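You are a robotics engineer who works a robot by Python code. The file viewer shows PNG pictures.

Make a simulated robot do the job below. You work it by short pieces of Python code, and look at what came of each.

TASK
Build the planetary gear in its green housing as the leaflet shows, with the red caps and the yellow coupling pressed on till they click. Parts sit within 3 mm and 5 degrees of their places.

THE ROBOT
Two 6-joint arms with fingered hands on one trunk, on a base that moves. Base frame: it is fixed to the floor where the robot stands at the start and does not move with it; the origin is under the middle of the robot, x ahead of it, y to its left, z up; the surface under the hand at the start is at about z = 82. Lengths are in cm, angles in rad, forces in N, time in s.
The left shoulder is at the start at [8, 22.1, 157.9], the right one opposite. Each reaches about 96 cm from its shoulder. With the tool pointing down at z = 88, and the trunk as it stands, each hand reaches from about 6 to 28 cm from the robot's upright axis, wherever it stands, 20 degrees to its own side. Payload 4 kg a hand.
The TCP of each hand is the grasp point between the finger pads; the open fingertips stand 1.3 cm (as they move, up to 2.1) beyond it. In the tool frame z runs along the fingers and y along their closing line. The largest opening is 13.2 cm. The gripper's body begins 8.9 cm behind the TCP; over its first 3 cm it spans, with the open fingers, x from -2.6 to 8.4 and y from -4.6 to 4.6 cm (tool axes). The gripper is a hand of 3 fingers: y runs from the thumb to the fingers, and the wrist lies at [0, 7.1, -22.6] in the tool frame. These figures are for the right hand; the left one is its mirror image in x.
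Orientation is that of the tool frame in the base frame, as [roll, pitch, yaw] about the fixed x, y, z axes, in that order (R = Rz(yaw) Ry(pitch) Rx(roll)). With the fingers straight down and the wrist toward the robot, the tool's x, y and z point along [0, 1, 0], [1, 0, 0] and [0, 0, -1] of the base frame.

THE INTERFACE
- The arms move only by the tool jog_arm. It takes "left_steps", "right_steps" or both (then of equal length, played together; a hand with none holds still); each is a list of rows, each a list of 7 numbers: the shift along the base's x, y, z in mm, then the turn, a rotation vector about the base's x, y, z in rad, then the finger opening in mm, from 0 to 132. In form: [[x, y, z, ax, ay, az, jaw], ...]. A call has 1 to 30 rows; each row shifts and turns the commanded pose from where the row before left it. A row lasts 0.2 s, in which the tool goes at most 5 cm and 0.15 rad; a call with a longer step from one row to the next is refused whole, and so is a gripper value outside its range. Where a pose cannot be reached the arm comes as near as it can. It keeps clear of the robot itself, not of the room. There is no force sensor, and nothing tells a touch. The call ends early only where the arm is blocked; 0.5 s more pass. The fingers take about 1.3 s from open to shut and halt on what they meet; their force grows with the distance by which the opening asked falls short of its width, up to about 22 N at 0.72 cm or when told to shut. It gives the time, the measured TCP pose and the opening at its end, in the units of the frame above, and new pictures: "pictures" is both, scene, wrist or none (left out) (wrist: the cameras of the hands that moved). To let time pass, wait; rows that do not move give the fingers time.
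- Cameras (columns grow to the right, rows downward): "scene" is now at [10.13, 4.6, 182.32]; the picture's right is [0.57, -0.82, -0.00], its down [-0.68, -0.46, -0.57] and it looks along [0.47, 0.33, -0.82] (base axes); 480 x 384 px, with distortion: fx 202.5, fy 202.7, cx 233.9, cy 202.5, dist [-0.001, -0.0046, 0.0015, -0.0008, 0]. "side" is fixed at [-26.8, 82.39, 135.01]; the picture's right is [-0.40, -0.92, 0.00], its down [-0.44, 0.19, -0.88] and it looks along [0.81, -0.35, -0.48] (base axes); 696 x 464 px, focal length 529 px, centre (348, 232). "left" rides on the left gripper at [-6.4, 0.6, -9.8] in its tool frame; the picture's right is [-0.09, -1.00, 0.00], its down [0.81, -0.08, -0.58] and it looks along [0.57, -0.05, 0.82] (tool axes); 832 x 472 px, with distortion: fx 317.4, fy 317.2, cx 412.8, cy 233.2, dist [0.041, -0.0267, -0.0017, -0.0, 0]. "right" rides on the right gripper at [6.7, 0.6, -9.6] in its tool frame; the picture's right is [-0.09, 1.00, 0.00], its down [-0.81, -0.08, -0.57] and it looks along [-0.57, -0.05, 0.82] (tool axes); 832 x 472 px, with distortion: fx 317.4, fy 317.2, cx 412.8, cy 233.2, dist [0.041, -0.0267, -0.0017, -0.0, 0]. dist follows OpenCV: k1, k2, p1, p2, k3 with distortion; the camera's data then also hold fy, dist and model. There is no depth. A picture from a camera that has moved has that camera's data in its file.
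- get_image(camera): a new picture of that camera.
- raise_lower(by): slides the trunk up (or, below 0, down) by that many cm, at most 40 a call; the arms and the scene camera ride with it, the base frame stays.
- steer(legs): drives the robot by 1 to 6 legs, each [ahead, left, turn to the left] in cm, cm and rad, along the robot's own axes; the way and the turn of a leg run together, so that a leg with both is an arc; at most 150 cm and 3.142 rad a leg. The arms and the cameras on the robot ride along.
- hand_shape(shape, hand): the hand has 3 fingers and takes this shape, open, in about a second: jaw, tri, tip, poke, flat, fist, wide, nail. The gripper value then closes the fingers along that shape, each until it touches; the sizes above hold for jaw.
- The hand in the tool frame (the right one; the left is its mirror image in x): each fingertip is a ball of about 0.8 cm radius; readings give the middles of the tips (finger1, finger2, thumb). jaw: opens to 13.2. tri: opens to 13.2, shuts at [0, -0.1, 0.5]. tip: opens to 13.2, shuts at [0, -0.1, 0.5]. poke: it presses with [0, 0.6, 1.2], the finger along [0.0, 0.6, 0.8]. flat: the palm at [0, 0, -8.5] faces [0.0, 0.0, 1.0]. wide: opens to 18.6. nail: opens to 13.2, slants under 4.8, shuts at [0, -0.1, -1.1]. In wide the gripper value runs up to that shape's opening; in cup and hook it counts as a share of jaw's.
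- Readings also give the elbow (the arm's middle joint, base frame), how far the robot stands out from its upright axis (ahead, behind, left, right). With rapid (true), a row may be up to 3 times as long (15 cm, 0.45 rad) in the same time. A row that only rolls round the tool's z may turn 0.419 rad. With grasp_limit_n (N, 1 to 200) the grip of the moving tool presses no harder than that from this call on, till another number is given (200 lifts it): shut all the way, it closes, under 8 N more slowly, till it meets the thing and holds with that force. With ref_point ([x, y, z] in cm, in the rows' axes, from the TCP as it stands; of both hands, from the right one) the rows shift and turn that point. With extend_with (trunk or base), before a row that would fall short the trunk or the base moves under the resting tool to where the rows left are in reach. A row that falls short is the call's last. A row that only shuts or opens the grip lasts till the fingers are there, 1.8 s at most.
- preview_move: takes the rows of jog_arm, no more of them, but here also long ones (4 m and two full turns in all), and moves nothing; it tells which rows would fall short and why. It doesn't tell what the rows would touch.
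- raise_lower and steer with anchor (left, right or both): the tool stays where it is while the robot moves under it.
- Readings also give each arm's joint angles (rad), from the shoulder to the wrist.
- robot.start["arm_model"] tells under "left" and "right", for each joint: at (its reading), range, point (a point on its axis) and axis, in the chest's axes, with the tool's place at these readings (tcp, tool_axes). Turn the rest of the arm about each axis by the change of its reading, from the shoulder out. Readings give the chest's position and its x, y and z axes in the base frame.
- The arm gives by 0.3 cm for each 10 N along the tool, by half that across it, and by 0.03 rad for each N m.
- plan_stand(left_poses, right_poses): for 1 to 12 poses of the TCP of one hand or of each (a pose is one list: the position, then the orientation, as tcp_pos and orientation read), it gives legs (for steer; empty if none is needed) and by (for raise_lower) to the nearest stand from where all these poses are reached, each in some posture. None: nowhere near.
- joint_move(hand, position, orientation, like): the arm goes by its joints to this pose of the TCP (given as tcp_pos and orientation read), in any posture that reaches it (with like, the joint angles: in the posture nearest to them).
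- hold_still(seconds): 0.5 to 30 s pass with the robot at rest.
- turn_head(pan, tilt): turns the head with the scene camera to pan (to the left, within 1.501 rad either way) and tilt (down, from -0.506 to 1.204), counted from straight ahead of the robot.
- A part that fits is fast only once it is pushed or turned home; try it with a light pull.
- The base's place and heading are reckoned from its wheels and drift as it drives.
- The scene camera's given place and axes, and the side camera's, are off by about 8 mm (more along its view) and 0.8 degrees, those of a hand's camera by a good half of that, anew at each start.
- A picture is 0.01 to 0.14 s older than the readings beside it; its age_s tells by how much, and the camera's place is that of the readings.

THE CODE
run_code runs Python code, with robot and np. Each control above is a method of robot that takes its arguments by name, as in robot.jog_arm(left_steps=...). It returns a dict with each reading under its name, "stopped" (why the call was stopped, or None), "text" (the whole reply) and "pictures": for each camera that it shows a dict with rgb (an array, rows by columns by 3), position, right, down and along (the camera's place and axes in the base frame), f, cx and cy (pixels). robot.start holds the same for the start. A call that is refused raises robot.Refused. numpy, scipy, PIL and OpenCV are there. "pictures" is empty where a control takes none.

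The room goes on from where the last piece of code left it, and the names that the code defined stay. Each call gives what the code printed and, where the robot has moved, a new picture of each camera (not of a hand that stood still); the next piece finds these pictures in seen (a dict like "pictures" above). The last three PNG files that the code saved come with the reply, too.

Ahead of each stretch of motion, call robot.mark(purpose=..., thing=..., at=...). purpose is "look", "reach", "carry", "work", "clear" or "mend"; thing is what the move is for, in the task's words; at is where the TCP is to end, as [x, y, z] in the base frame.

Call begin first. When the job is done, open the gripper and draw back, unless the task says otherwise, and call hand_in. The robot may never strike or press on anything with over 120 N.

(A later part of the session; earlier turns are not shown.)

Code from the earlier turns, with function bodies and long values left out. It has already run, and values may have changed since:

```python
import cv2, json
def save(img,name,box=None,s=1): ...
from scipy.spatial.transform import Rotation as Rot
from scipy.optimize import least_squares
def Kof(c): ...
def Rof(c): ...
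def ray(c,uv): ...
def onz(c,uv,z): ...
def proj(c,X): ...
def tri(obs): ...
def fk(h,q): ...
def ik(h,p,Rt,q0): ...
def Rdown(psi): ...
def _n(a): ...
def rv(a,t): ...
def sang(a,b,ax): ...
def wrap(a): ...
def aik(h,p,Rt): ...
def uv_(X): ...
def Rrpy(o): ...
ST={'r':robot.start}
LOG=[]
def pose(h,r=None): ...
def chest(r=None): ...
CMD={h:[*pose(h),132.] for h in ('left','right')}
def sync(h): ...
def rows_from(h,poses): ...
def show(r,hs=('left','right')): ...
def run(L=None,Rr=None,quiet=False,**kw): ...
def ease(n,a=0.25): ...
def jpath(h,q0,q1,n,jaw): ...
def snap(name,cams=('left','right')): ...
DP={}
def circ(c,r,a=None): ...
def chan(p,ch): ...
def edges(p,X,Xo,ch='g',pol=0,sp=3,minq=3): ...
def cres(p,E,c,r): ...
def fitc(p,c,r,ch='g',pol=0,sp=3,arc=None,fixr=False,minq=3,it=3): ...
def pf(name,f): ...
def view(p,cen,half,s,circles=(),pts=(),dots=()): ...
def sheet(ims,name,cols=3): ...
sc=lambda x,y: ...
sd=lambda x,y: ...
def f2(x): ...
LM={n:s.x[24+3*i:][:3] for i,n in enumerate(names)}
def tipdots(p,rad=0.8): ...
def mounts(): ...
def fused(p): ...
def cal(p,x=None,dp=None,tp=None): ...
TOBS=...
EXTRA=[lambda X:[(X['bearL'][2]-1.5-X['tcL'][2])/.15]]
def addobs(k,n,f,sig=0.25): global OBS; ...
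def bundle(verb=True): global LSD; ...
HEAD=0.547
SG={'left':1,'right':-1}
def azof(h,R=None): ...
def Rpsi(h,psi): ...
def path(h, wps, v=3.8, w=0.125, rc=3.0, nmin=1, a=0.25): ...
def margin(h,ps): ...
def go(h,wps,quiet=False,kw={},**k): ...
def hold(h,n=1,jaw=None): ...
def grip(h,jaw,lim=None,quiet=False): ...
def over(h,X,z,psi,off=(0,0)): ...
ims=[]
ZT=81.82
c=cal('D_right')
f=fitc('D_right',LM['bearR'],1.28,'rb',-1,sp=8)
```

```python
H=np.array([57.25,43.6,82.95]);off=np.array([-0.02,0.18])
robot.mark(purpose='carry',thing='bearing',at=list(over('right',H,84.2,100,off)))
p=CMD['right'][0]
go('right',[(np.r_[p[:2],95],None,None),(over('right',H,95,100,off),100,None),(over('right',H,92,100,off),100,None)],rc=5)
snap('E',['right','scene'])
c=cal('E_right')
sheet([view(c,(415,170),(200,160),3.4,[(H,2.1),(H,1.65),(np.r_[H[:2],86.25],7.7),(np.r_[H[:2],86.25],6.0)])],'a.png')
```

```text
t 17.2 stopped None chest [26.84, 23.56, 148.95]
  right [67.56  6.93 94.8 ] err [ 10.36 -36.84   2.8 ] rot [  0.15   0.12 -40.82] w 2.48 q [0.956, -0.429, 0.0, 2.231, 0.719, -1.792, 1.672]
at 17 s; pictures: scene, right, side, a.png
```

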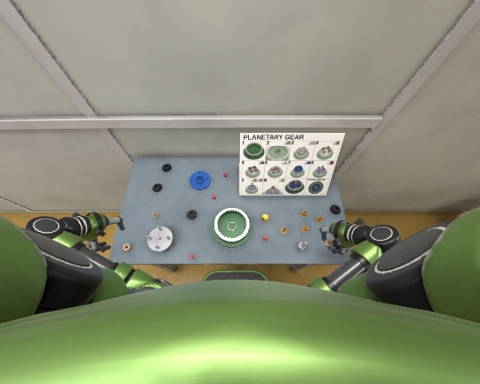

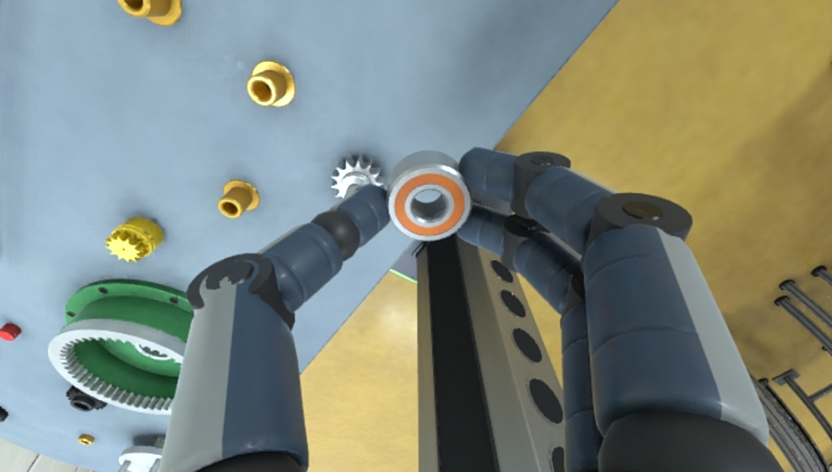

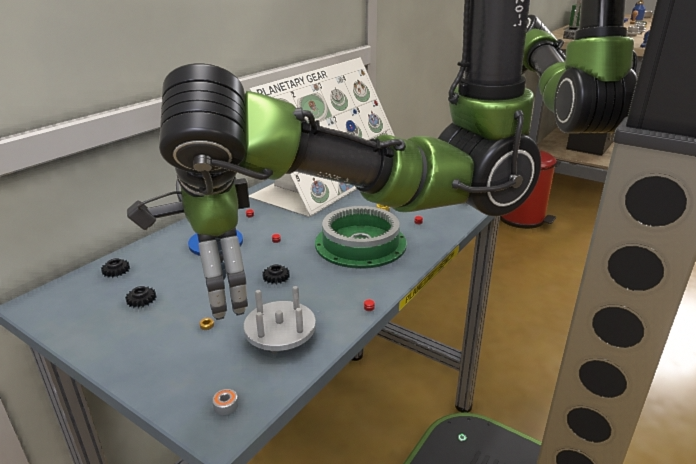

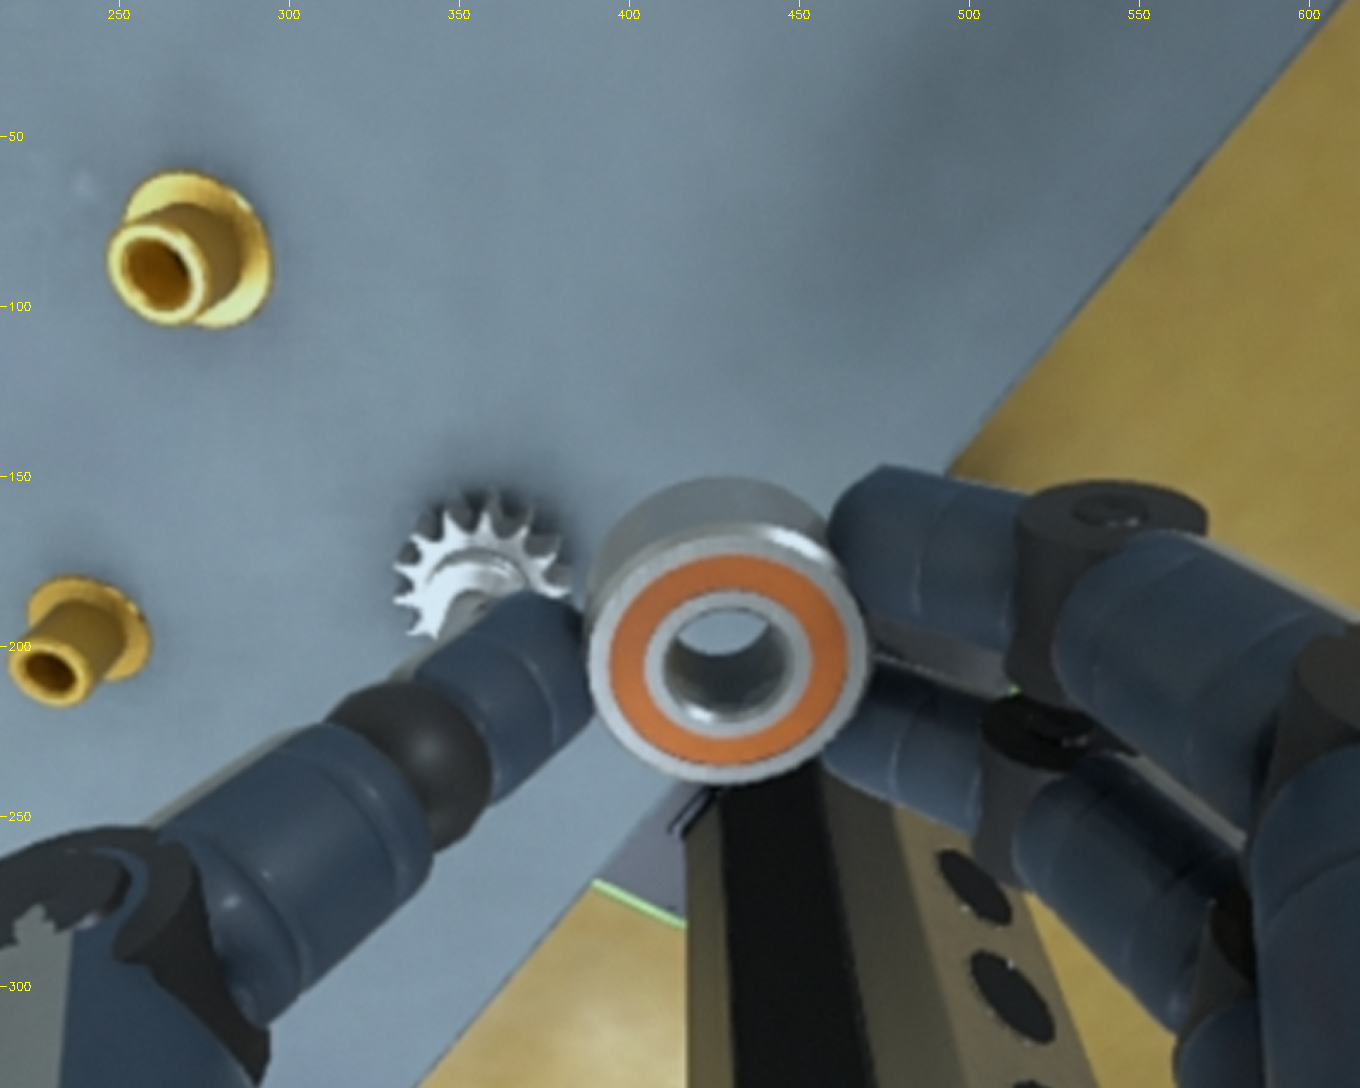

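```python
print(LOG[-1]['text'])
sync('right')
ps=path('right',[(over('right',H,95,100,off),100,None),(over('right',H,92,100,off),100,None)],rc=5)
print(robot.preview_move(right_steps=rows_from('right',ps))['text'])
```

```text
time: 17.2
left_tcp_pos: [27.64, 75.74, 98.9]
left_orientation: [3.137, -0.006, -1.632]
left_width: 6.01
left_shape: jaw
left_fingertips: [[-1.17, 3.8, 0.49], [1.19, 3.77, 0.54], [0.0, -3.92, 0.38]]
left_joint angles: [1.068, -0.183, 0.0, 2.164, 0.756, -1.953, 1.77]
left_elbow: [22.13, 43.04, 111.33]
right_tcp_pos: [67.56, 6.93, 94.8]
right_orientation: [-3.139, 0.002, -0.34]
right_width: 2.48
right_shape: jaw
right_fingertips: [[1.16, 2.09, 0.49], [-1.23, 1.94, 0.45], [0.08, -2.02, 0.4]]
right_joint angles: [0.956, -0.429, 0.0, 2.231, 0.719, -1.792, 1.672]
right_elbow: [33.69, 13.66, 113.27]
right hand out of reach, approached as far as the arm can: row 6 (row 6: the arm would meet the robot's body; short by 1.7 cm and 0.035 rad)
right joints allow a turn about the tool's z of: [0.0, -0.349]
trunk travel left (down, up): [-74.2, 9.8]
robot x, y, heading: [26.31, 23.63, 0.547]
stands out: [34.7, 29.0, 54.7, 46.6]
chest position: [26.84, 23.56, 148.95]
chest axes: [[0.8523, 0.5231, -0.0008], [-0.5231, 0.8523, 0.0], [0.0007, 0.0004, 1.0]]
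head pan, tilt: [0.0, 1.15]
right hand would fall short: row 1, 2, 3, 4, 5, 6, 7, 8, 9, 10, 11, 12 (row 1: the arm would meet the robot's body; short by 1.3 cm and 0.017 rad; another posture of the arm reaches the last pose; with extend_with the robot looks for a place from which the rows are in reach)
right fingertips at the last pose, as now bent (base frame): [[59.4, 42.3, 91.7], [57.1, 41.6, 91.7], [56.8, 45.6, 91.8]]
at 17 s; pictures: scene, side
```

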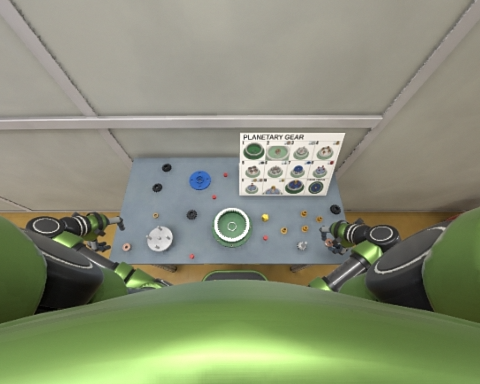

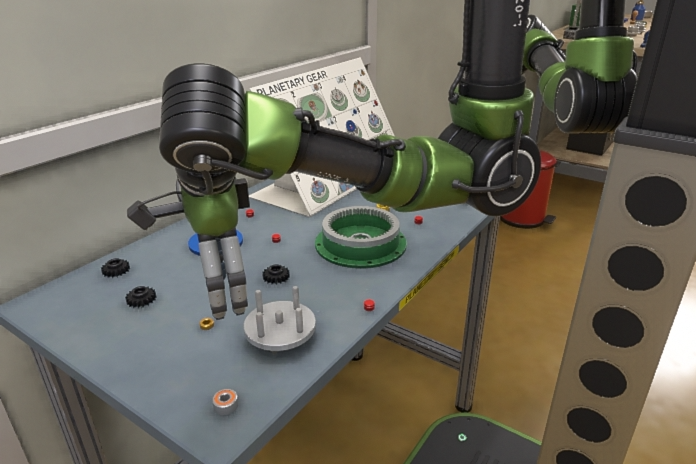

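```python
UH=np.array([np.cos(HEAD),np.sin(HEAD),0]);VH=np.array([-np.sin(HEAD),np.cos(HEAD),0]);B0=np.array([26.31,23.63,0])
rel=lambda a,l,z:B0+a*UH+l*VH+[0,0,z]
torel=lambda X:np.array([(X-B0)@UH,(X-B0)@VH,X[2]])
def pv(h,ps):
    t=robot.preview_move(**{h+'_steps':rows_from(h,ps)})['text'].split('\n')[0];return t
def qof(h,p,R):
    c,C=chest();r=aik(h,C.T@(p-c),C.T@R);return r[0] if r else (None,-9)
print(torel(CMD['right'][0]),azof('right'),torel(H))
for a,l,ps_ in [(34,-28,125),(38,-26,125),(40,-24,115)]:
    ps=path('right',[(rel(a,l,95),ps_,None),(over('right',H,95,100,off),100,None),(over('right',H,92,100,off),100,None)],rc=8)
    print(a,l,len(ps),margin('right',ps),pv('right',ps))
    print(np.array([qof('right',p,R)[0][:2] for p,R,j in ps]).T)
LM2={'g1':onz(cal('S0_side'),(141,292),83.5),'g2':onz(cal('S0_side'),(115.5,263),83.5),'g3':onz(cal('S0_side'),(276,269),83.5),'g4':onz(cal('S0_side'),(434,157.5),83.5)}
def feas(h,X,z,psi):
    via=rel(42,SG[h]*32,95);p=np.r_[X[:2],z]
    if qof(h,p,Rpsi(h,psi))[1]<0.03: return 'lim'
    ps=path(h,[(via,125,None),(np.r_[X[:2],z+0.1],psi,None),(p,psi,None)],v=12,w=.4)
    t=pv(h,ps);q=qof(h,p,Rpsi(h,psi))[0]
    return ('ok' if t.startswith('every') else 'NO')+'(%.1f,%.2f)'%(q[0],q[1])
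for h,ns in (('right',['sun','b1','b2','capD','coup']),('left',['capC','cpin','spacer'])):
    for n in ns:
        for z in (84,93): print(h,n,z,torel(LM[n])[:2],[feas(h,LM[n],z,ps_) for ps_ in (70,90,110,130)])
```

```text
[ 26.55 -35.72  94.8 ] 140.8216535247885 [36.81  0.96 82.95]
34 -28 13 0.24201434122402565 right hand would fall short: row 1, 2, 3, 4, 5, 6, 7, 8, 9, 10, 11, 12, 13 (row 1: the arm would meet the robot's body; short by 1.2 cm and 0.035 rad; another posture of the arm reaches the last pose; with extend_with the robot looks for a place from which the rows are in reach)
[[ 0.89  0.78  0.62  0.46  0.3   0.14 -0.01 -0.16 -0.29 -0.41 -0.5  -0.54 -0.54]
 [-0.43 -0.42 -0.4  -0.39 -0.38 -0.38 -0.36 -0.33 -0.29 -0.23 -0.17 -0.15 -0.15]]
38 -26 13 0.24817742391687592 right hand would fall short: row 1, 2, 3, 4, 5, 6, 7, 8, 9, 10, 11, 12, 13 (row 1: the arm would meet the robot's body; short by 1.3 cm and 0.017 rad; another posture of the arm reaches the last pose; with extend_with the robot looks for a place from which the rows are in reach)
[[ 0.88  0.77  0.62  0.46  0.31  0.16  0.01 -0.13 -0.27 -0.39 -0.49 -0.54 -0.54]
 [-0.43 -0.41 -0.38 -0.34 -0.31 -0.3  -0.3  -0.29 -0.26 -0.22 -0.17 -0.15 -0.15]]
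40 -24 13 0.2428093199790724 right hand would fall short: row 1, 2, 3, 4, 5, 6, 7, 8, 9, 10, 11, 12, 13 (row 1: the arm would meet the robot's body; short by 1.3 cm and 0.035 rad; another posture of the arm reaches the last pose; with extend_with the robot looks for a place from which the rows are in reach)
[[ 0.88  0.77  0.61  0.46  0.31  0.17  0.03 -0.11 -0.25 -0.38 -0.49 -0.54 -0.54]
 [-0.42 -0.41 -0.37 -0.32 -0.27 -0.25 -0.24 -0.24 -0.23 -0.2  -0.17 -0.15 -0.15]]
right sun 84 [ 27.77 -29.16] ['lim', 'NO(0.6,-0.36)', 'NO(0.7,-0.42)', 'NO(0.7,-0.49)']
right sun 93 [ 27.77 -29.16] ['lim', 'lim', 'NO(0.7,-0.44)', 'NO(0.7,-0.51)']
right b1 84 [ 34.93 -22.48] ['NO(0.2,-0.21)', 'NO(0.3,-0.27)', 'NO(0.3,-0.33)', 'NO(0.2,-0.39)']
right b1 93 [ 34.93 -22.48] ['lim', 'NO(0.3,-0.27)', 'NO(0.3,-0.34)', 'NO(0.2,-0.41)']
right b2 84 [ 35.61 -31.93] ['lim', 'NO(0.5,-0.15)', 'NO(0.6,-0.21)', 'NO(0.6,-0.28)']
right b2 93 [ 35.61 -31.93] ['lim', 'lim', 'NO(0.6,-0.22)', 'NO(0.6,-0.28)']
right capD 84 [ 31.52 -13.76] ['NO(-0.1,-0.31)', 'NO(-0.1,-0.38)', 'NO(-0.1,-0.44)', 'NO(-0.2,-0.49)']
right capD 93 [ 31.52 -13.76] ['NO(-0.1,-0.32)', 'NO(-0.1,-0.39)', 'NO(-0.1,-0.46)', 'NO(-0.2,-0.51)']
right coup 84 [ 40.66 -14.21] ['NO(-0.0,-0.07)', 'NO(-0.0,-0.14)', 'NO(-0.1,-0.20)', 'NO(-0.1,-0.25)']
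right coup 93 [ 40.66 -14.21] ['NO(-0.0,-0.08)', 'NO(-0.0,-0.14)', 'NO(-0.1,-0.20)', 'NO(-0.1,-0.26)']
left capC 84 [23.74 18.22] ['NO(0.2,-0.51)', 'NO(0.2,-0.57)', 'NO(0.2,-0.63)', 'NO(0.2,-0.69)']
left capC 93 [23.74 18.22] ['lim', 'NO(0.2,-0.60)', 'NO(0.2,-0.68)', 'NO(0.2,-0.75)']
left cpin 84 [30.94 32.14] ['lim', 'ok(0.6,-0.24)', 'ok(0.7,-0.29)', 'ok(0.7,-0.36)']
left cpin 93 [30.94 32.14] ['lim', 'lim', 'ok(0.7,-0.30)', 'ok(0.7,-0.37)']
left spacer 84 [42.54 36.49] ['lim', 'ok(0.6,0.09)', 'ok(0.6,0.02)', 'ok(0.6,-0.04)']
left spacer 93 [42.54 36.49] ['lim', 'lim', 'ok(0.6,0.02)', 'ok(0.6,-0.04)']
at 17 s; pictures: scene, side
```

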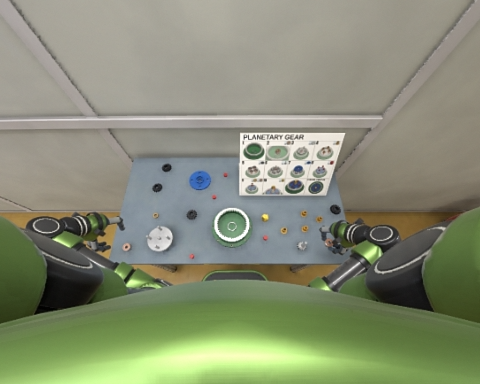

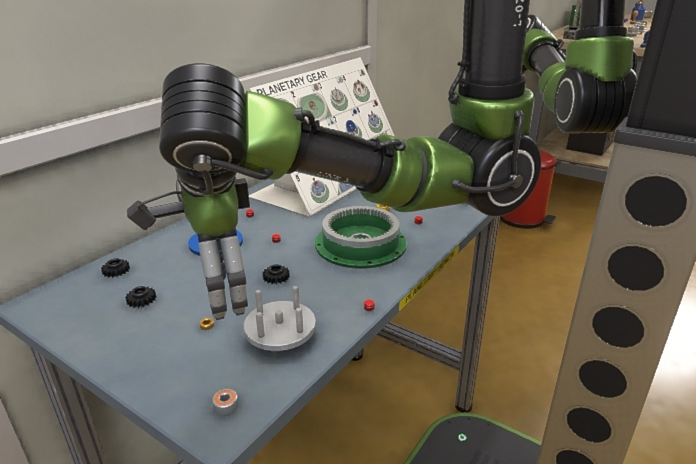

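```python
c,C=chest()
def okq(h,q1,q2):
    q0=np.array(ST['r'][h+'_joint angles']);qa=np.array([q1,0.0,0,1.7,0.6,-1.5,1.3]);qb=qa.copy();qb[1]=q2;qb[3]=1.65-q2*.9
    ps=[]
    for q in (q0*.5+qa*.5,qa,(qa+qb)/2,qb):
        p,R,_=fk(h,q);ps.append((c+C@p,C@R,60))
    return pv(h,ps).startswith('every')
BD={}
for q1 in (-0.6,-0.3,0,0.15,0.3,0.5,0.7,0.9,1.1):
    lo,hi=-1.0,-0.05
    for i in range(6):
        m=(lo+hi)/2
        if okq('left',q1,m): hi=m
        else: lo=m
    BD[q1]=hi;print(q1,round(hi,3))
for a,l,ps_ in [(36,-38,132),(38,-35,130)]:
    ps=path('right',[(rel(a,l,95),ps_,None),(over('right',H,95,100,off),100,None),(over('right',H,92,100,off),100,None)],rc=8)
    print(a,l,len(ps),margin('right',ps),pv('right',ps))
    print(np.array([qof('right',p,R)[0][:2] for p,R,j in ps]).T)
```

```text
-0.6 -0.985
-0.3 -0.985
0 -0.985
0.15 -0.985
0.3 -0.391
0.5 -0.406
0.7 -0.406
0.9 -0.391
1.1 -0.555
36 -38 14 0.22764810503950206 every row is in reach
[[ 0.91  0.85  0.76  0.62  0.48  0.34  0.19  0.03 -0.13 -0.27 -0.4  -0.5  -0.54 -0.54]
 [-0.4  -0.33 -0.25 -0.24 -0.28 -0.31 -0.33 -0.33 -0.31 -0.27 -0.22 -0.17 -0.15 -0.15]]
38 -35 14 0.2374628716040561 every row is in reach
[[ 0.9   0.82  0.71  0.58  0.44  0.31  0.16  0.01 -0.13 -0.27 -0.4  -0.5  -0.54 -0.54]
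 [-0.41 -0.36 -0.28 -0.23 -0.25 -0.28 -0.3  -0.3  -0.29 -0.26 -0.21 -0.17 -0.15 -0.15]]
at 17 s; pictures: scene, side
```

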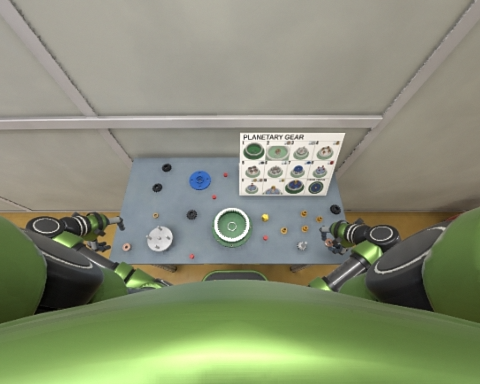

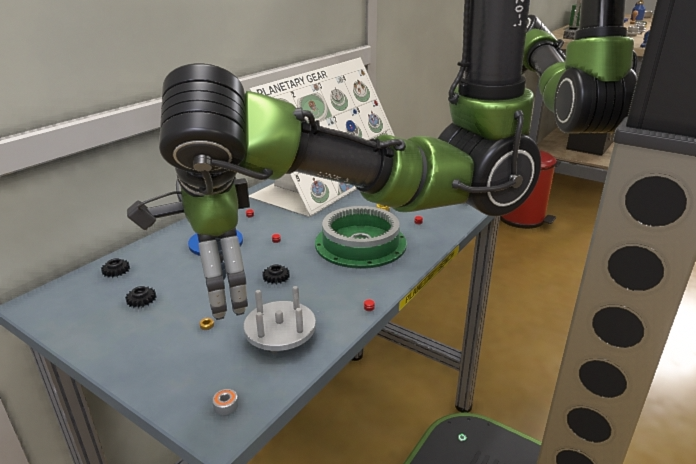

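```python
def go(h,wps,quiet=False,kw={},**k):
    ps=path(h,wps,**k);m=margin(h,ps);assert m>0.02,('margin',m)
    if len(ps)>4:
        t=pv(h,ps);assert t.startswith('every'),t
    r=run(**{'L' if h=='left' else 'Rr':ps},quiet=quiet,**kw)
    for l in r['text'].split('\n'):
        if 'reach' in l or 'block' in l: print('!!',l)
    return r
robot.mark(purpose='carry',thing='bearing',at=list(over('right',H,84.2,100,off)))
go('right',[(rel(38,-35,95),130,None),(over('right',H,95,100,off),100,None),(over('right',H,92,100,off),100,None)],rc=8)
snap('F',['right','scene'])
c=cal('F_right')
sheet([view(c,(415,170),(200,160),3.4,[(H,2.1),(H,1.65),(np.r_[H[:2],86.25],7.7),(np.r_[H[:2],86.25],6.0)])],'a.png')
```

```text
t 20.6 stopped None chest [26.73, 23.49, 149.0]
  right [57.57 43.73 92.26] err [ 0.37 -0.04  0.26] rot [-0.29  0.01  0.32] w 2.31 q [-0.534, -0.159, 0.0, 1.943, 0.525, -1.323, 2.269]
at 21 s; pictures: scene, right, side, a.png
```

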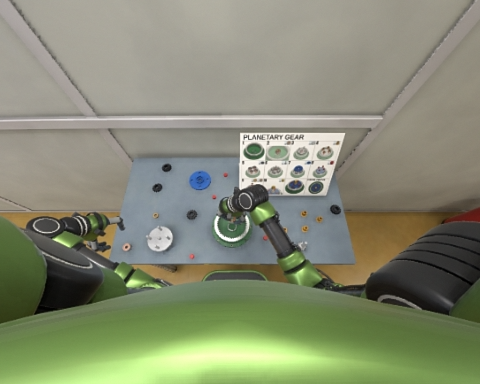

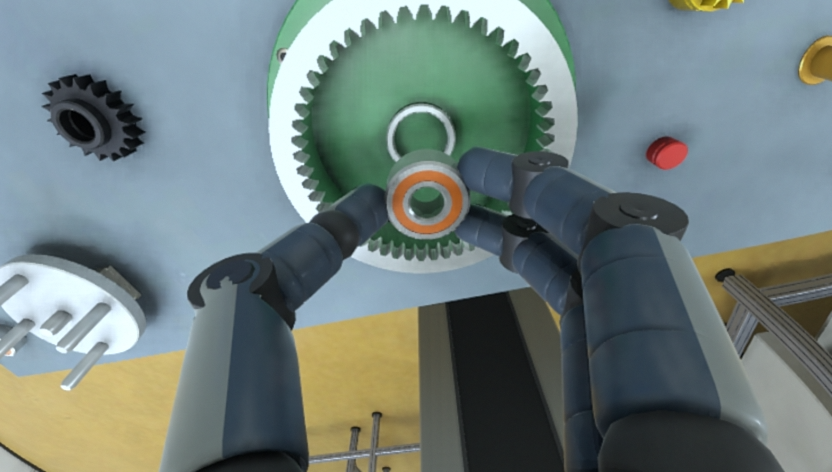

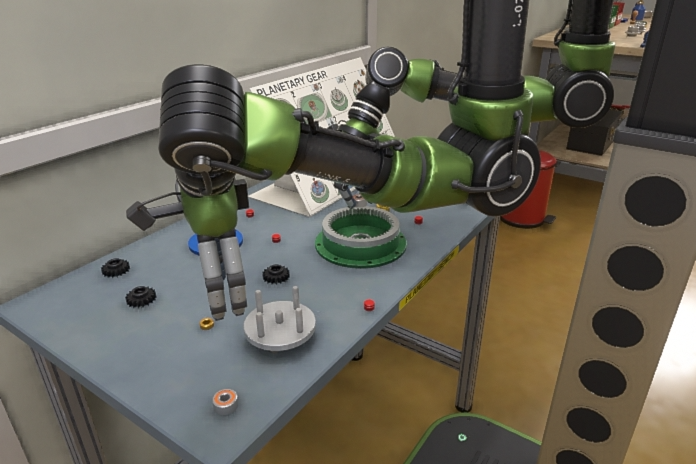

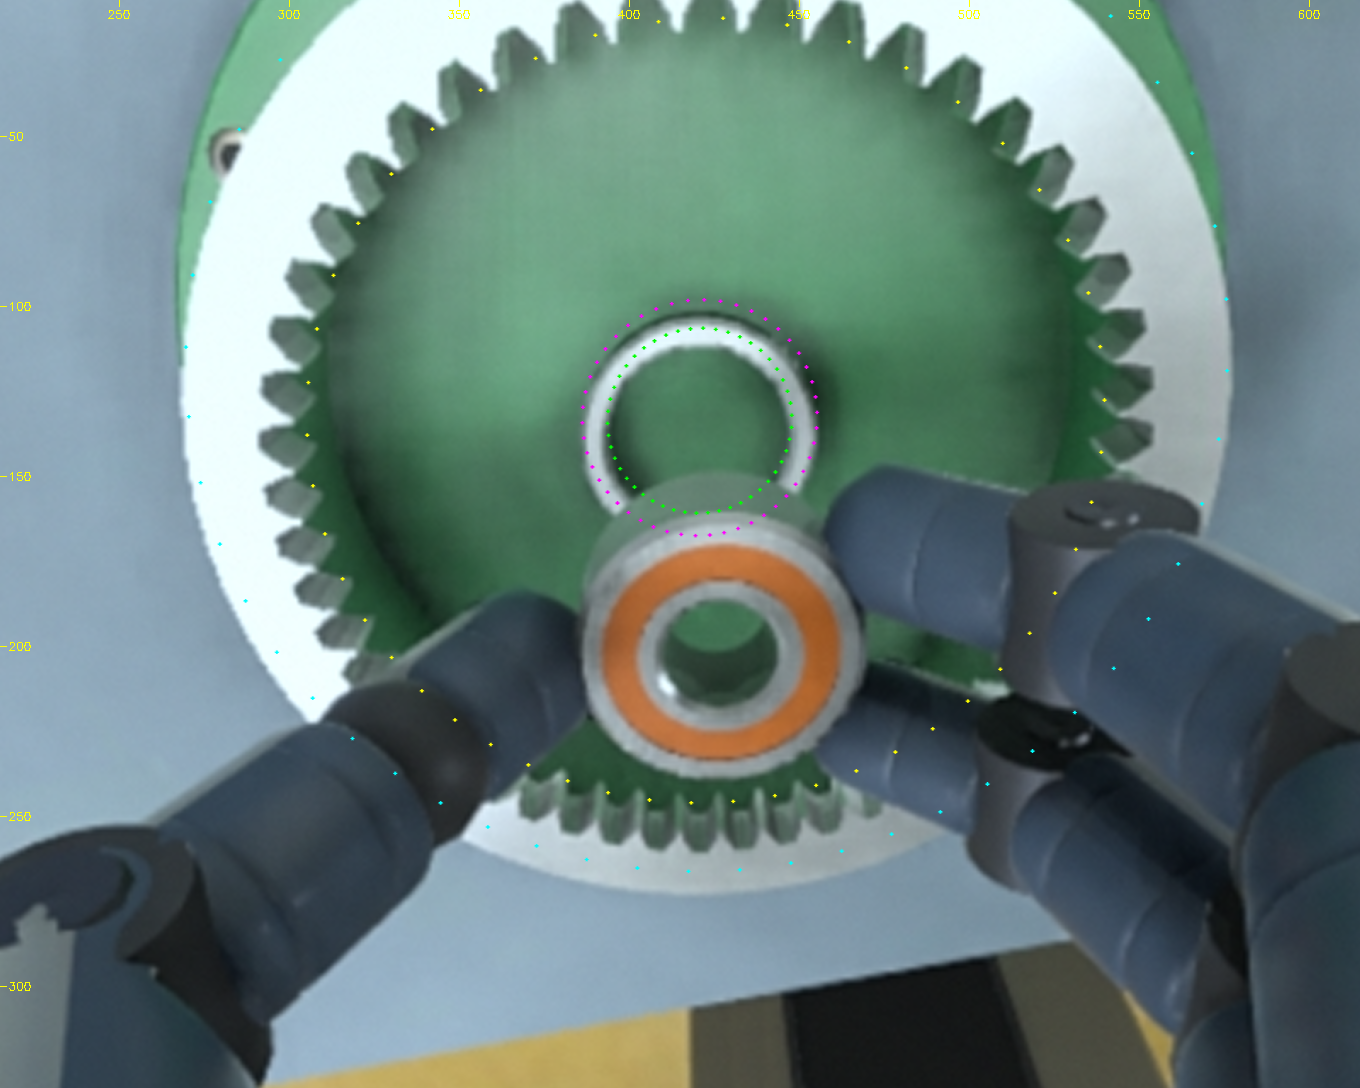

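```python
def arcpts(h,c,a0,a1):  # arc about the direction toward the camera
    return (a0,a1)
def fitc(p,c,r,ch='g',pol=0,sp=3,arc=None,fixr=False,minq=3,it=3):
    # arc: list of (a0,a1) in degrees, counted from the direction centre -> camera
    if isinstance(p,str): p=cal(p)
    c=np.array(c,float);d=p['position']-c;a0=np.arctan2(d[1],d[0])
    arcs=[(-180,175)] if arc is None else ([arc] if np.isscalar(arc[0]) else arc)
    As=[a0+np.radians(np.linspace(a,b,max(8,int((b-a)/4)))) for a,b in arcs]
    for i in range(it):
        E=np.vstack([edges(p,circ(c,r,a),circ(c,r*1.05,a),ch,pol,sp if i==0 else min(sp,2),minq) for a in As])
        f=lambda x:cres(p,E,np.array([x[0],x[1],c[2]]),r if fixr else x[2])
        s=least_squares(f,[c[0],c[1],r],loss='soft_l1',f_scale=1.);s=least_squares(f,s.x,loss='cauchy',f_scale=0.4);c[:2]=s.x[:2];r=r if fixr else s.x[2]
    e=f(s.x);ok=abs(e)<0.8
    return dict(c=c,r=r,E=E[ok],n=int(ok.sum()),N=sum(map(len,As)),rms=float(np.sqrt((e[ok]**2).mean())))
def pf(name,f): print(name,np.round(f['c'],3).tolist(),'r %.3f n %d/%d rms %.2f'%(f['r'],f['n'],f['N'],f['rms']))
c=cal('F_right')
fr=fitc(c,[57.1,43.5,86.35],7.8,'col',0,sp=8,arc=[(-110,-30),(30,110),(160,200)]);pf('ring F',fr)
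fo=fitc(c,[57.1,43.4,82.95],2.08,'gr',1,sp=5,arc=(-120,120));pf('seat out',fo)
fi=fitc(c,[57.1,43.4,82.95],1.72,'gr',-1,sp=4,arc=(-120,120));pf('seat in',fi)
fe=fitc('E_right',fr['c'],fr['r'],'col',0,sp=4);pf('ring E',fe)
fs=fitc('S0_side',fr['c'],fr['r'],'g',-1,sp=2);pf('ring side',fs)
fb=fitc('B_scene',fr['c'],fr['r'],'g',-1,sp=2);pf('ring scene',fb)
fd=fitc(c,onz(c,(669,154),LM['capD'][2]),0.9,'rg',-1,sp=4,arc=(90,270));pf('capD',fd)
sheet([view(c,(421,140),(50,50),7,dots=[fo['E'],fi['E']]),view(c,(421,130),(175,175),2,dots=[fr['E']]),view('E_right',(125,360),(87,87),4,dots=[fe['E']]),view('S0_side',(361,225),50,7,dots=[fs['E']]),view(c,(667,152),35,10,dots=[fd['E']]),view(c,(75,310),(87,87),4)],'a.png')
```

```text
ring F [56.881, 43.493, 86.35] r 7.821 n 44/50 rms 0.22
seat out [57.013, 43.534, 82.95] r 2.149 n 52/60 rms 0.36
seat in [57.008, 43.541, 82.95] r 1.588 n 51/60 rms 0.33
ring E [57.194, 44.054, 86.35] r 7.203 n 39/88 rms 0.38
ring side [57.74, 43.324, 86.35] r 7.659 n 87/88 rms 0.19
ring scene [57.262, 43.7, 86.35] r 7.711 n 88/88 rms 0.11
capD [60.31, 28.042, 82.92] r 0.891 n 45/45 rms 0.07
at 21 s; pictures: none, as the robot has not moved
```

```python
import os;print(os.getcwd(),os.listdir('.')[-20:])
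sheet([view(c,(421,140),(50,50),5,dots=[fo['E'],fi['E']]),view(c,(421,130),(166,166),1.5,dots=[fr['E']]),view('E_right',(125,360),(83,83),3,dots=[fe['E']]),view('S0_side',(361,225),50,5,dots=[fs['E']]),view(c,(667,152),35,7,dots=[fd['E']]),view(c,(75,310),(83,83),3)],'d.png')
```

```text
/workdir/runs/start0 ['now.json', '.link', '.new', 'a.png', '.mark', 'c.png', '.shown', 'printed.txt', 'pics', 'b.png']
at 21 s; pictures: d.png
```

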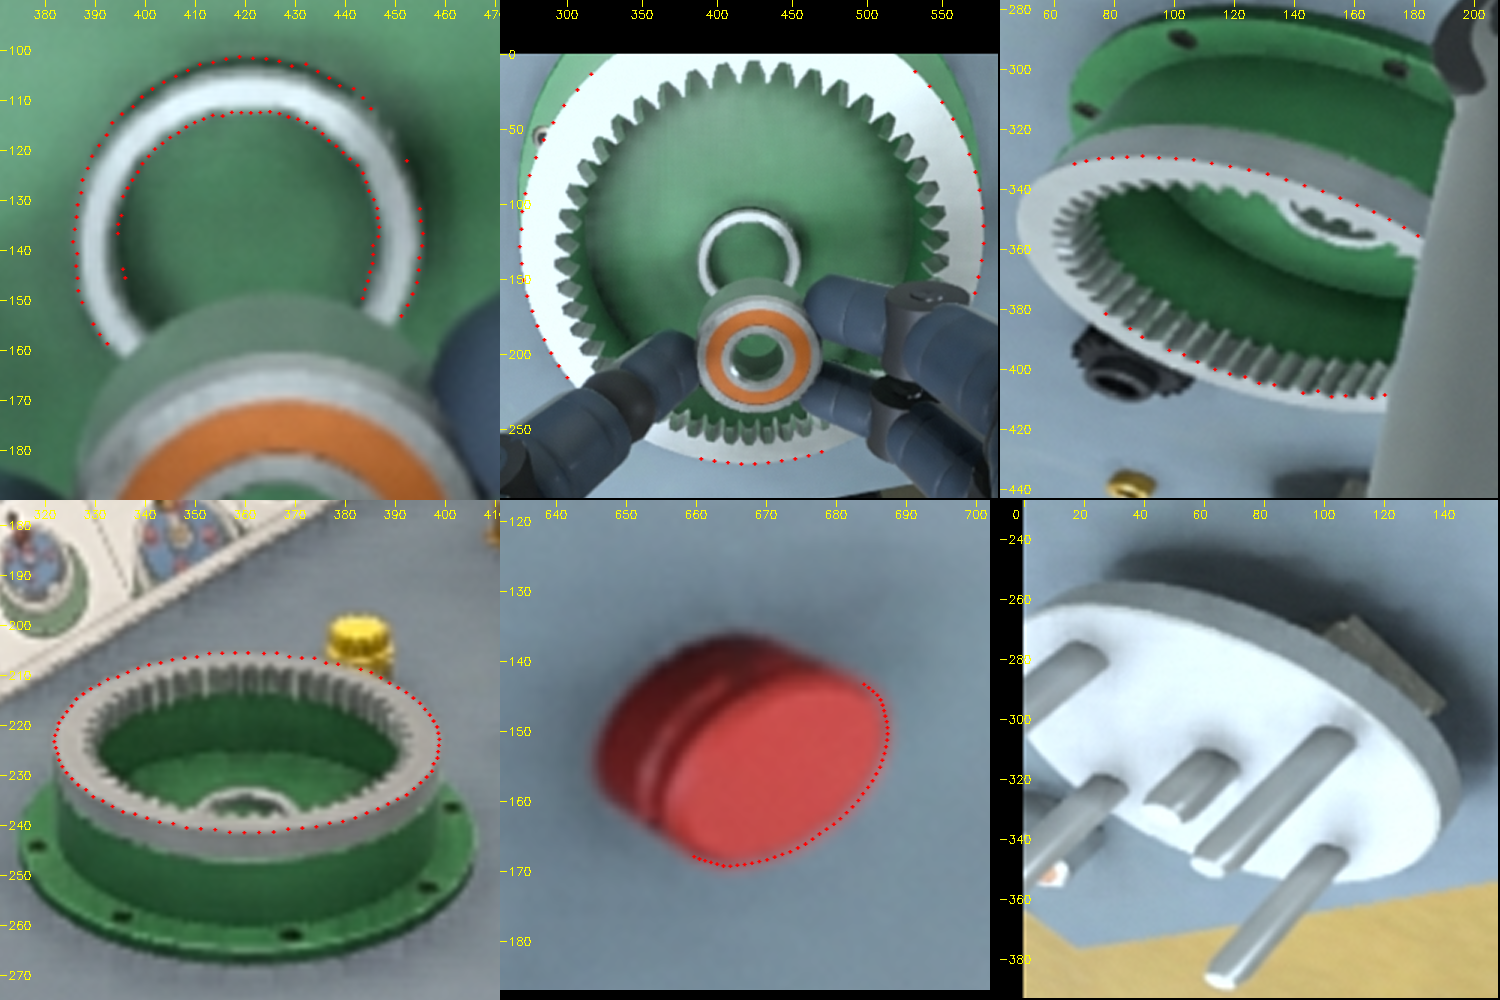

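```python
NS=[0]
def out(ims,cols=3):
    NS[0]+=1;sheet(ims,'v%d.png'%NS[0],cols)
LM['ring']=np.array([57.1,43.55,86.6]);LM['seat']=np.array([57.1,43.55,83.1])
fr=fitc('F_right',LM['ring'],7.7,'col',0,sp=4,arc=[(-110,-30),(30,110),(160,200)]);pf('ring F',fr);addobs('F_right','ring',fr,.3)
fe=fitc('E_right',LM['ring'],7.7,'g',-1,sp=4,arc=[(-20,200)]);pf('ring E',fe)
fe2=fitc('E_right',LM['ring'],7.7,'g',-1,sp=4,arc=[(-200,20)]);pf('ring E',fe2)
fe=max(fe,fe2,key=lambda f:f['n']);addobs('E_right','ring',fe,.4)
fs=fitc('S0_side',LM['ring'],7.7,'g',-1,sp=2);pf('ring side',fs);addobs('S0_side','ring',fs,.25)
fb=fitc('B_scene',LM['ring'],7.7,'g',-1,sp=2);addobs('B_scene','ring',fb,.25)
fo=fitc('F_right',[57.0,43.5,83.1],2.02,'b',-1,sp=3,arc=(-120,120));pf('seat out',fo);addobs('F_right','seat',fo,.3)
fi=fitc('F_right',[57.0,43.5,83.1],1.7,'b',1,sp=3,arc=(-120,120));pf('seat in',fi)
g=fitc('S0_side',LM['seat'],2.0,'b',-1,sp=2,arc=(110,250),fixr=True);pf('seat side',g)
addobs('F_right','capD',fd,.4)
for k in ('D_right','E_right'):
    for n in ('b1','b2'):
        g=fitc(k,LM[n],0.52,'g',1,sp=3);pf(k+n,g);addobs(k,n,g,0.4)
addobs('D_right','bearR',fitc('D_right',LM['bearR'],1.28,'rb',-1,sp=3),.6)
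TOBS.append(('D_right',(0,.14,None),None,None));TOBS.pop()
EXTRA.append(lambda X:(X['ring'][:2]-X['seat'][:2])/.01)
bundle()
for n in ('bearR','ring','seat','b1','capD','tcL'): print(n,LM[n],LSD[n])
c=cal('F_right');print(DP['F_right'])
def held(k,zt,r,ch,pol,xy=(0,.15),**kw):
    c=cal(k) if isinstance(k,str) else k
    f=fitc(c,c['tcp']+c['Rt']@np.array([xy[0],xy[1],zt]),r,ch,pol,**kw);f['t']=c['Rt'].T@(f['c']-c['tcp']);return f
for k in ('D_right','E_right','F_right'):
    f=held(k,0.16,1.29,'rb',-1,sp=5);print(k,np.round(f['t'],3).tolist(),round(f['r'],3),f['rms'])
out([view('F_right',(421,140),(50,50),5,dots=[fo['E'],fi['E']]),view('E_right',(125,360),(83,83),3,[(LM['seat'],2.0),(LM['seat'],1.65)],dots=[fe['E']]),view('S0_side',(361,235),25,10,[(LM['seat'],2.0),(LM['seat'],1.65)])])
```

```text
ring F [56.981, 43.529, 86.6] r 7.700 n 45/50 rms 0.20
ring E [56.852, 44.003, 86.6] r 7.768 n 54/55 rms 0.16
ring E [56.98, 44.055, 86.6] r 7.756 n 27/55 rms 0.10
ring side [57.301, 43.534, 86.6] r 7.620 n 87/88 rms 0.20
seat out [56.95, 43.527, 83.1] r 2.058 n 55/60 rms 0.30
seat in [56.988, 43.575, 83.1] r 1.679 n 57/60 rms 0.33
seat side [57.598, 43.407, 83.1] r 2.000 n 35/35 rms 0.08
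D_rightb1 [67.727, 22.793, 83.96] r 0.470 n 86/88 rms 0.29
D_rightb2 [73.349, 14.92, 83.959] r 0.511 n 87/88 rms 0.36
E_rightb1 [67.736, 22.591, 83.96] r 0.533 n 83/88 rms 0.19
E_rightb2 [73.267, 14.921, 83.959] r 0.609 n 77/88 rms 0.13
left [ 0.03 -0.44 -0.32] [ 0.02 -0.45 -0.21] +- [0.08 0.07 0.14] [0.2  0.17 0.18]
right [-0.29  0.81  0.06] [-0.05  0.22  0.19] +- [0.07 0.06 0.13] [0.12 0.12 0.11]
side [-1.04  0.49  0.01] [-0.04 -0.24 -0.46] +- [0.33 0.38 0.35] [0.21 0.17 0.19]
scene [-0.1   0.46  0.66] [ 0.27 -0.06 -0.54] +- [0.44 0.48 0.28] [0.3  0.26 0.17]
rms 0.4390699609839428
bearR [69.89  0.06 83.39] [0.08 0.06 0.13]
ring [57.08 43.58 86.76] [0.08 0.07 0.12]
seat [57.08 43.59 83.37] [0.08 0.07 0.15]
b1 [67.8  22.56 83.99] [0.08 0.08 0.12]
capD [60.37 28.14 82.96] [0.08 0.13 0.13]
tcL [16.5  80.63 81.89] [0.15 0.12 0.2 ]
[ 0.01  0.01 -0.01  0.   -0.    0.  ]
D_right [-0.014, 0.203, 0.16] 1.291 0.088573670331924
E_right [0.023, 0.215, 0.16] 1.3 0.2891220684298599
F_right [0.126, 0.144, 0.16] 1.307 0.37776984811417086
at 21 s; pictures: v1.png
```

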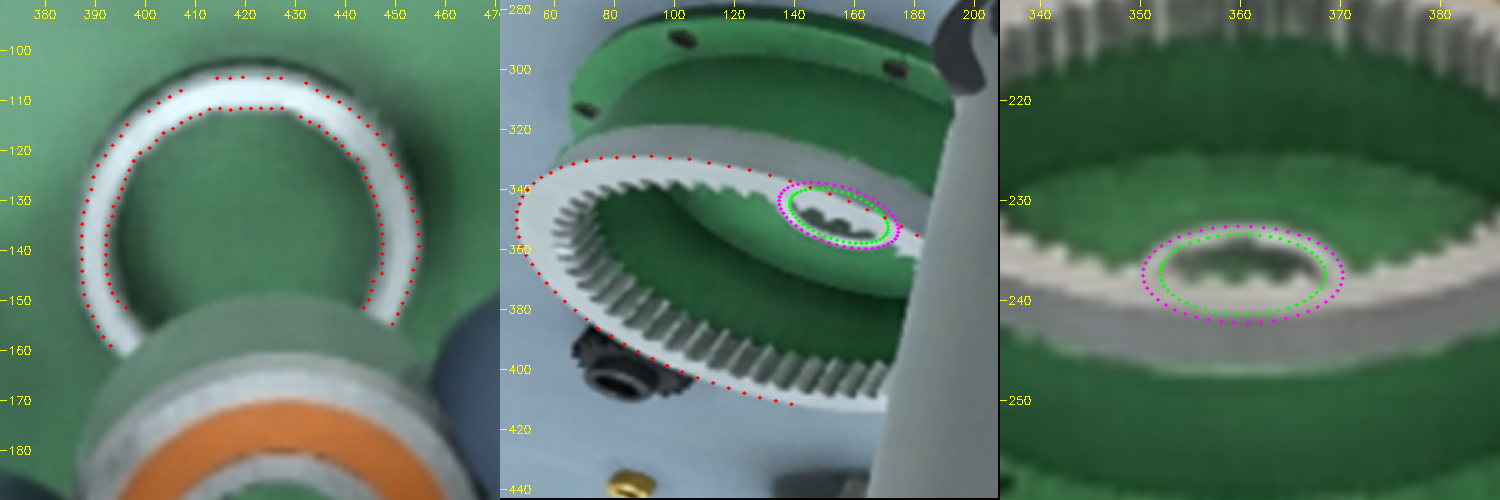

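```python
def fitbody(p,c0,rings,tilt0=(0,0),sz=None,it=4,sp=4,st=None):
    # rings: (dz, r, ch, pol, arcs); returns centre and tilt (rotvec x,y in base)
    if isinstance(p,str): p=cal(p)
    x=np.r_[c0,tilt0].astype(float);d=p['position']-x[:3];a0=np.arctan2(d[1],d[0])
    def pts(x,dz,r,a): return x[:3]+(cv2.Rodrigues(np.array([x[3],x[4],0.]))[0]@np.c_[r*np.cos(a),r*np.sin(a),dz+0*a].T).T
    def res(x,Es):
        o=[];Rm=cv2.Rodrigues(np.array([x[3],x[4],0.]))[0]
        for (dz,r,*_),(E,D) in zip(rings,Es):
            if not len(E): continue
            o_=Rm.T@(p['position']-x[:3]);Dl=D@Rm;X=o_+Dl*((dz-o_[2])/Dl[:,2])[:,None];a=np.arctan2(X[:,1],X[:,0])
            u=proj(p,pts(x,dz,r,a));t=proj(p,pts(x,dz,r,a+1e-3))-u;t/=np.linalg.norm(t,axis=1)[:,None]
            o.append((E-u)[:,0]*t[:,1]-(E-u)[:,1]*t[:,0])
        if sz: o.append([(x[2]-c0[2])/sz*.3]*6)
        if st: o.append(np.tile(x[3:]/st*.3,6))
        return np.concatenate(o)
    for i in range(it):
        Es=[]
        for dz,r,ch,pol,arcs in rings:
            arcs=[(-180,175)] if arcs is None else ([arcs] if np.isscalar(arcs[0]) else arcs)
            E=np.vstack([edges(p,pts(x,dz,r,a),pts(x,dz,r*1.05,a),ch,pol,sp if i==0 else 2) for a in [a0+np.radians(np.linspace(u,v,max(8,int((v-u)/4)))) for u,v in arcs]])
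            Es.append((E,ray(p,E) if len(E) else None))
        s=least_squares(res,x,args=(Es,),loss='soft_l1',f_scale=.5);x=s.x
    e=res(x,Es);f=dict(c=x[:3],tilt=x[3:],E=np.vstack([a for a,b in Es]),rms=float(np.sqrt(np.median(e**2))*1.48))
    if 'tcp' in p: f['t']=p['Rt'].T@(x[:3]-p['tcp']);f['tt']=np.degrees(p['Rt'].T@np.r_[x[3:],0])[:2]
    return f
def pb(n,f): print(n,'c',np.round(f['c'],3).tolist(),'tool',np.round(f.get('t',0),3).tolist(),'tilt',np.round(f.get('tt',np.degrees(f['tilt'])),1).tolist(),'rms %.2f n %d'%(f['rms'],len(f['E'])))
print(fitc('C_right',LM['bearR'],1.28,'rb',-1)['r'],fitc('C_right',LM['bearR'],.9,'rb',1)['r'],fitc('C_right',LM['bearR'],1.6,'g',-1,arc=(100,260))['r'])
BEAR=[(0,1.286,'rb',-1,None),(0,0.911,'rb',1,None)]
def heldb(k,t,rings,**kw):
    c=cal(k);return fitbody(c,c['tcp']+c['Rt']@np.array(t,float),rings,**kw)
ims=[]
for k in ('D_right','E_right','F_right'):
    f=heldb(k,(0,.2,.14),BEAR);pb(k,f);ims.append(view(k,(427,195),(60,60),4,dots=[f['E']]))
out(ims)
```

```text
1.281106430524881 0.9075579153089892 1.5138081345692276
D_right c [69.892, 0.064, 83.392] tool [0.011, 0.202, 0.113] tilt [0.1, 0.1] rms 0.10 n 176
E_right c [67.632, 6.654, 94.668] tool [0.044, 0.217, 0.126] tilt [2.1, -1.5] rms 0.10 n 176
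F_right c [57.734, 43.708, 92.091] tool [0.123, 0.145, 0.176] tilt [0.7, -3.5] rms 0.12 n 176
at 21 s; pictures: v2.png
```

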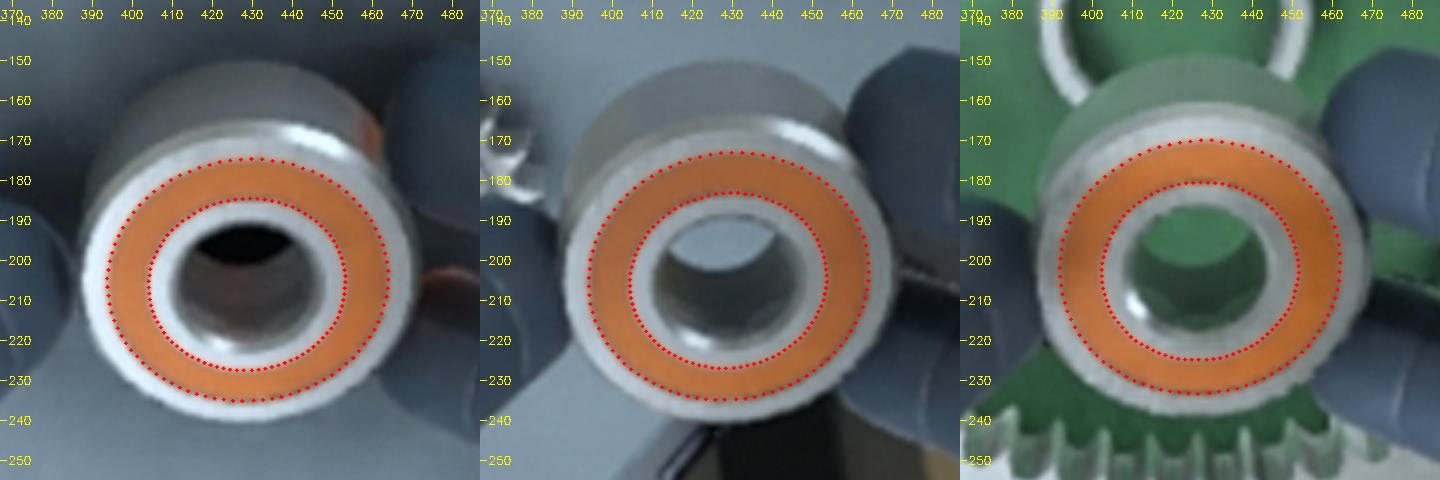

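```python
def up(f): return cv2.Rodrigues(np.r_[f['tilt'],0.])[0][:,2]
def goby(h,d,jaw=None,**k): return go(h,[(CMD[h][0]+np.array(d,float),None,jaw)],**k)
bot=f['c']-1.5*up(f);d=LM['seat']+[0,0,.35]-bot;print(bot,d)
p=CMD['right'][0]
go('right',[(p+[d[0],d[1],-3],None,None),(p+d,None,None)],v=2.5)
snap('G',['right'])
f=heldb('G_right',f['t'],BEAR);pb('G',f);bot=f['c']-1.5*up(f);print('bottom',bot,'seat',LM['seat'])
fo=fitc('G_right',LM['seat'],2.03,'b',-1,sp=3,arc=(-75,75),fixr=True);pf('seat out',fo)
out([view('G_right',(427,185),(75,75),6,[(LM['seat'],2.03),(LM['seat'],1.66),(bot,1.6)],dots=[fo['E']])])
```

```text
[57.64 43.69 90.59] [-0.57 -0.1  -6.88]
t 21.8 stopped None chest [26.73, 23.51, 149.0]
  right [56.92 43.48 85.43] err [ 0.28 -0.19  0.31] rot [-0.29  0.01  0.32] w 2.47 q [-0.546, -0.171, 0.0, 1.754, 0.559, -1.145, 2.169]
G c [57.189, 43.345, 85.168] tool [0.125, 0.164, 0.149] tilt [1.1, -3.4] rms 0.12 n 176
bottom [57.1  43.34 83.67] seat [57.08 43.59 83.37]
seat out [57.238, 43.456, 83.369] r 2.030 n 27/37 rms 0.18
at 22 s; pictures: scene, right, side, v3.png
```

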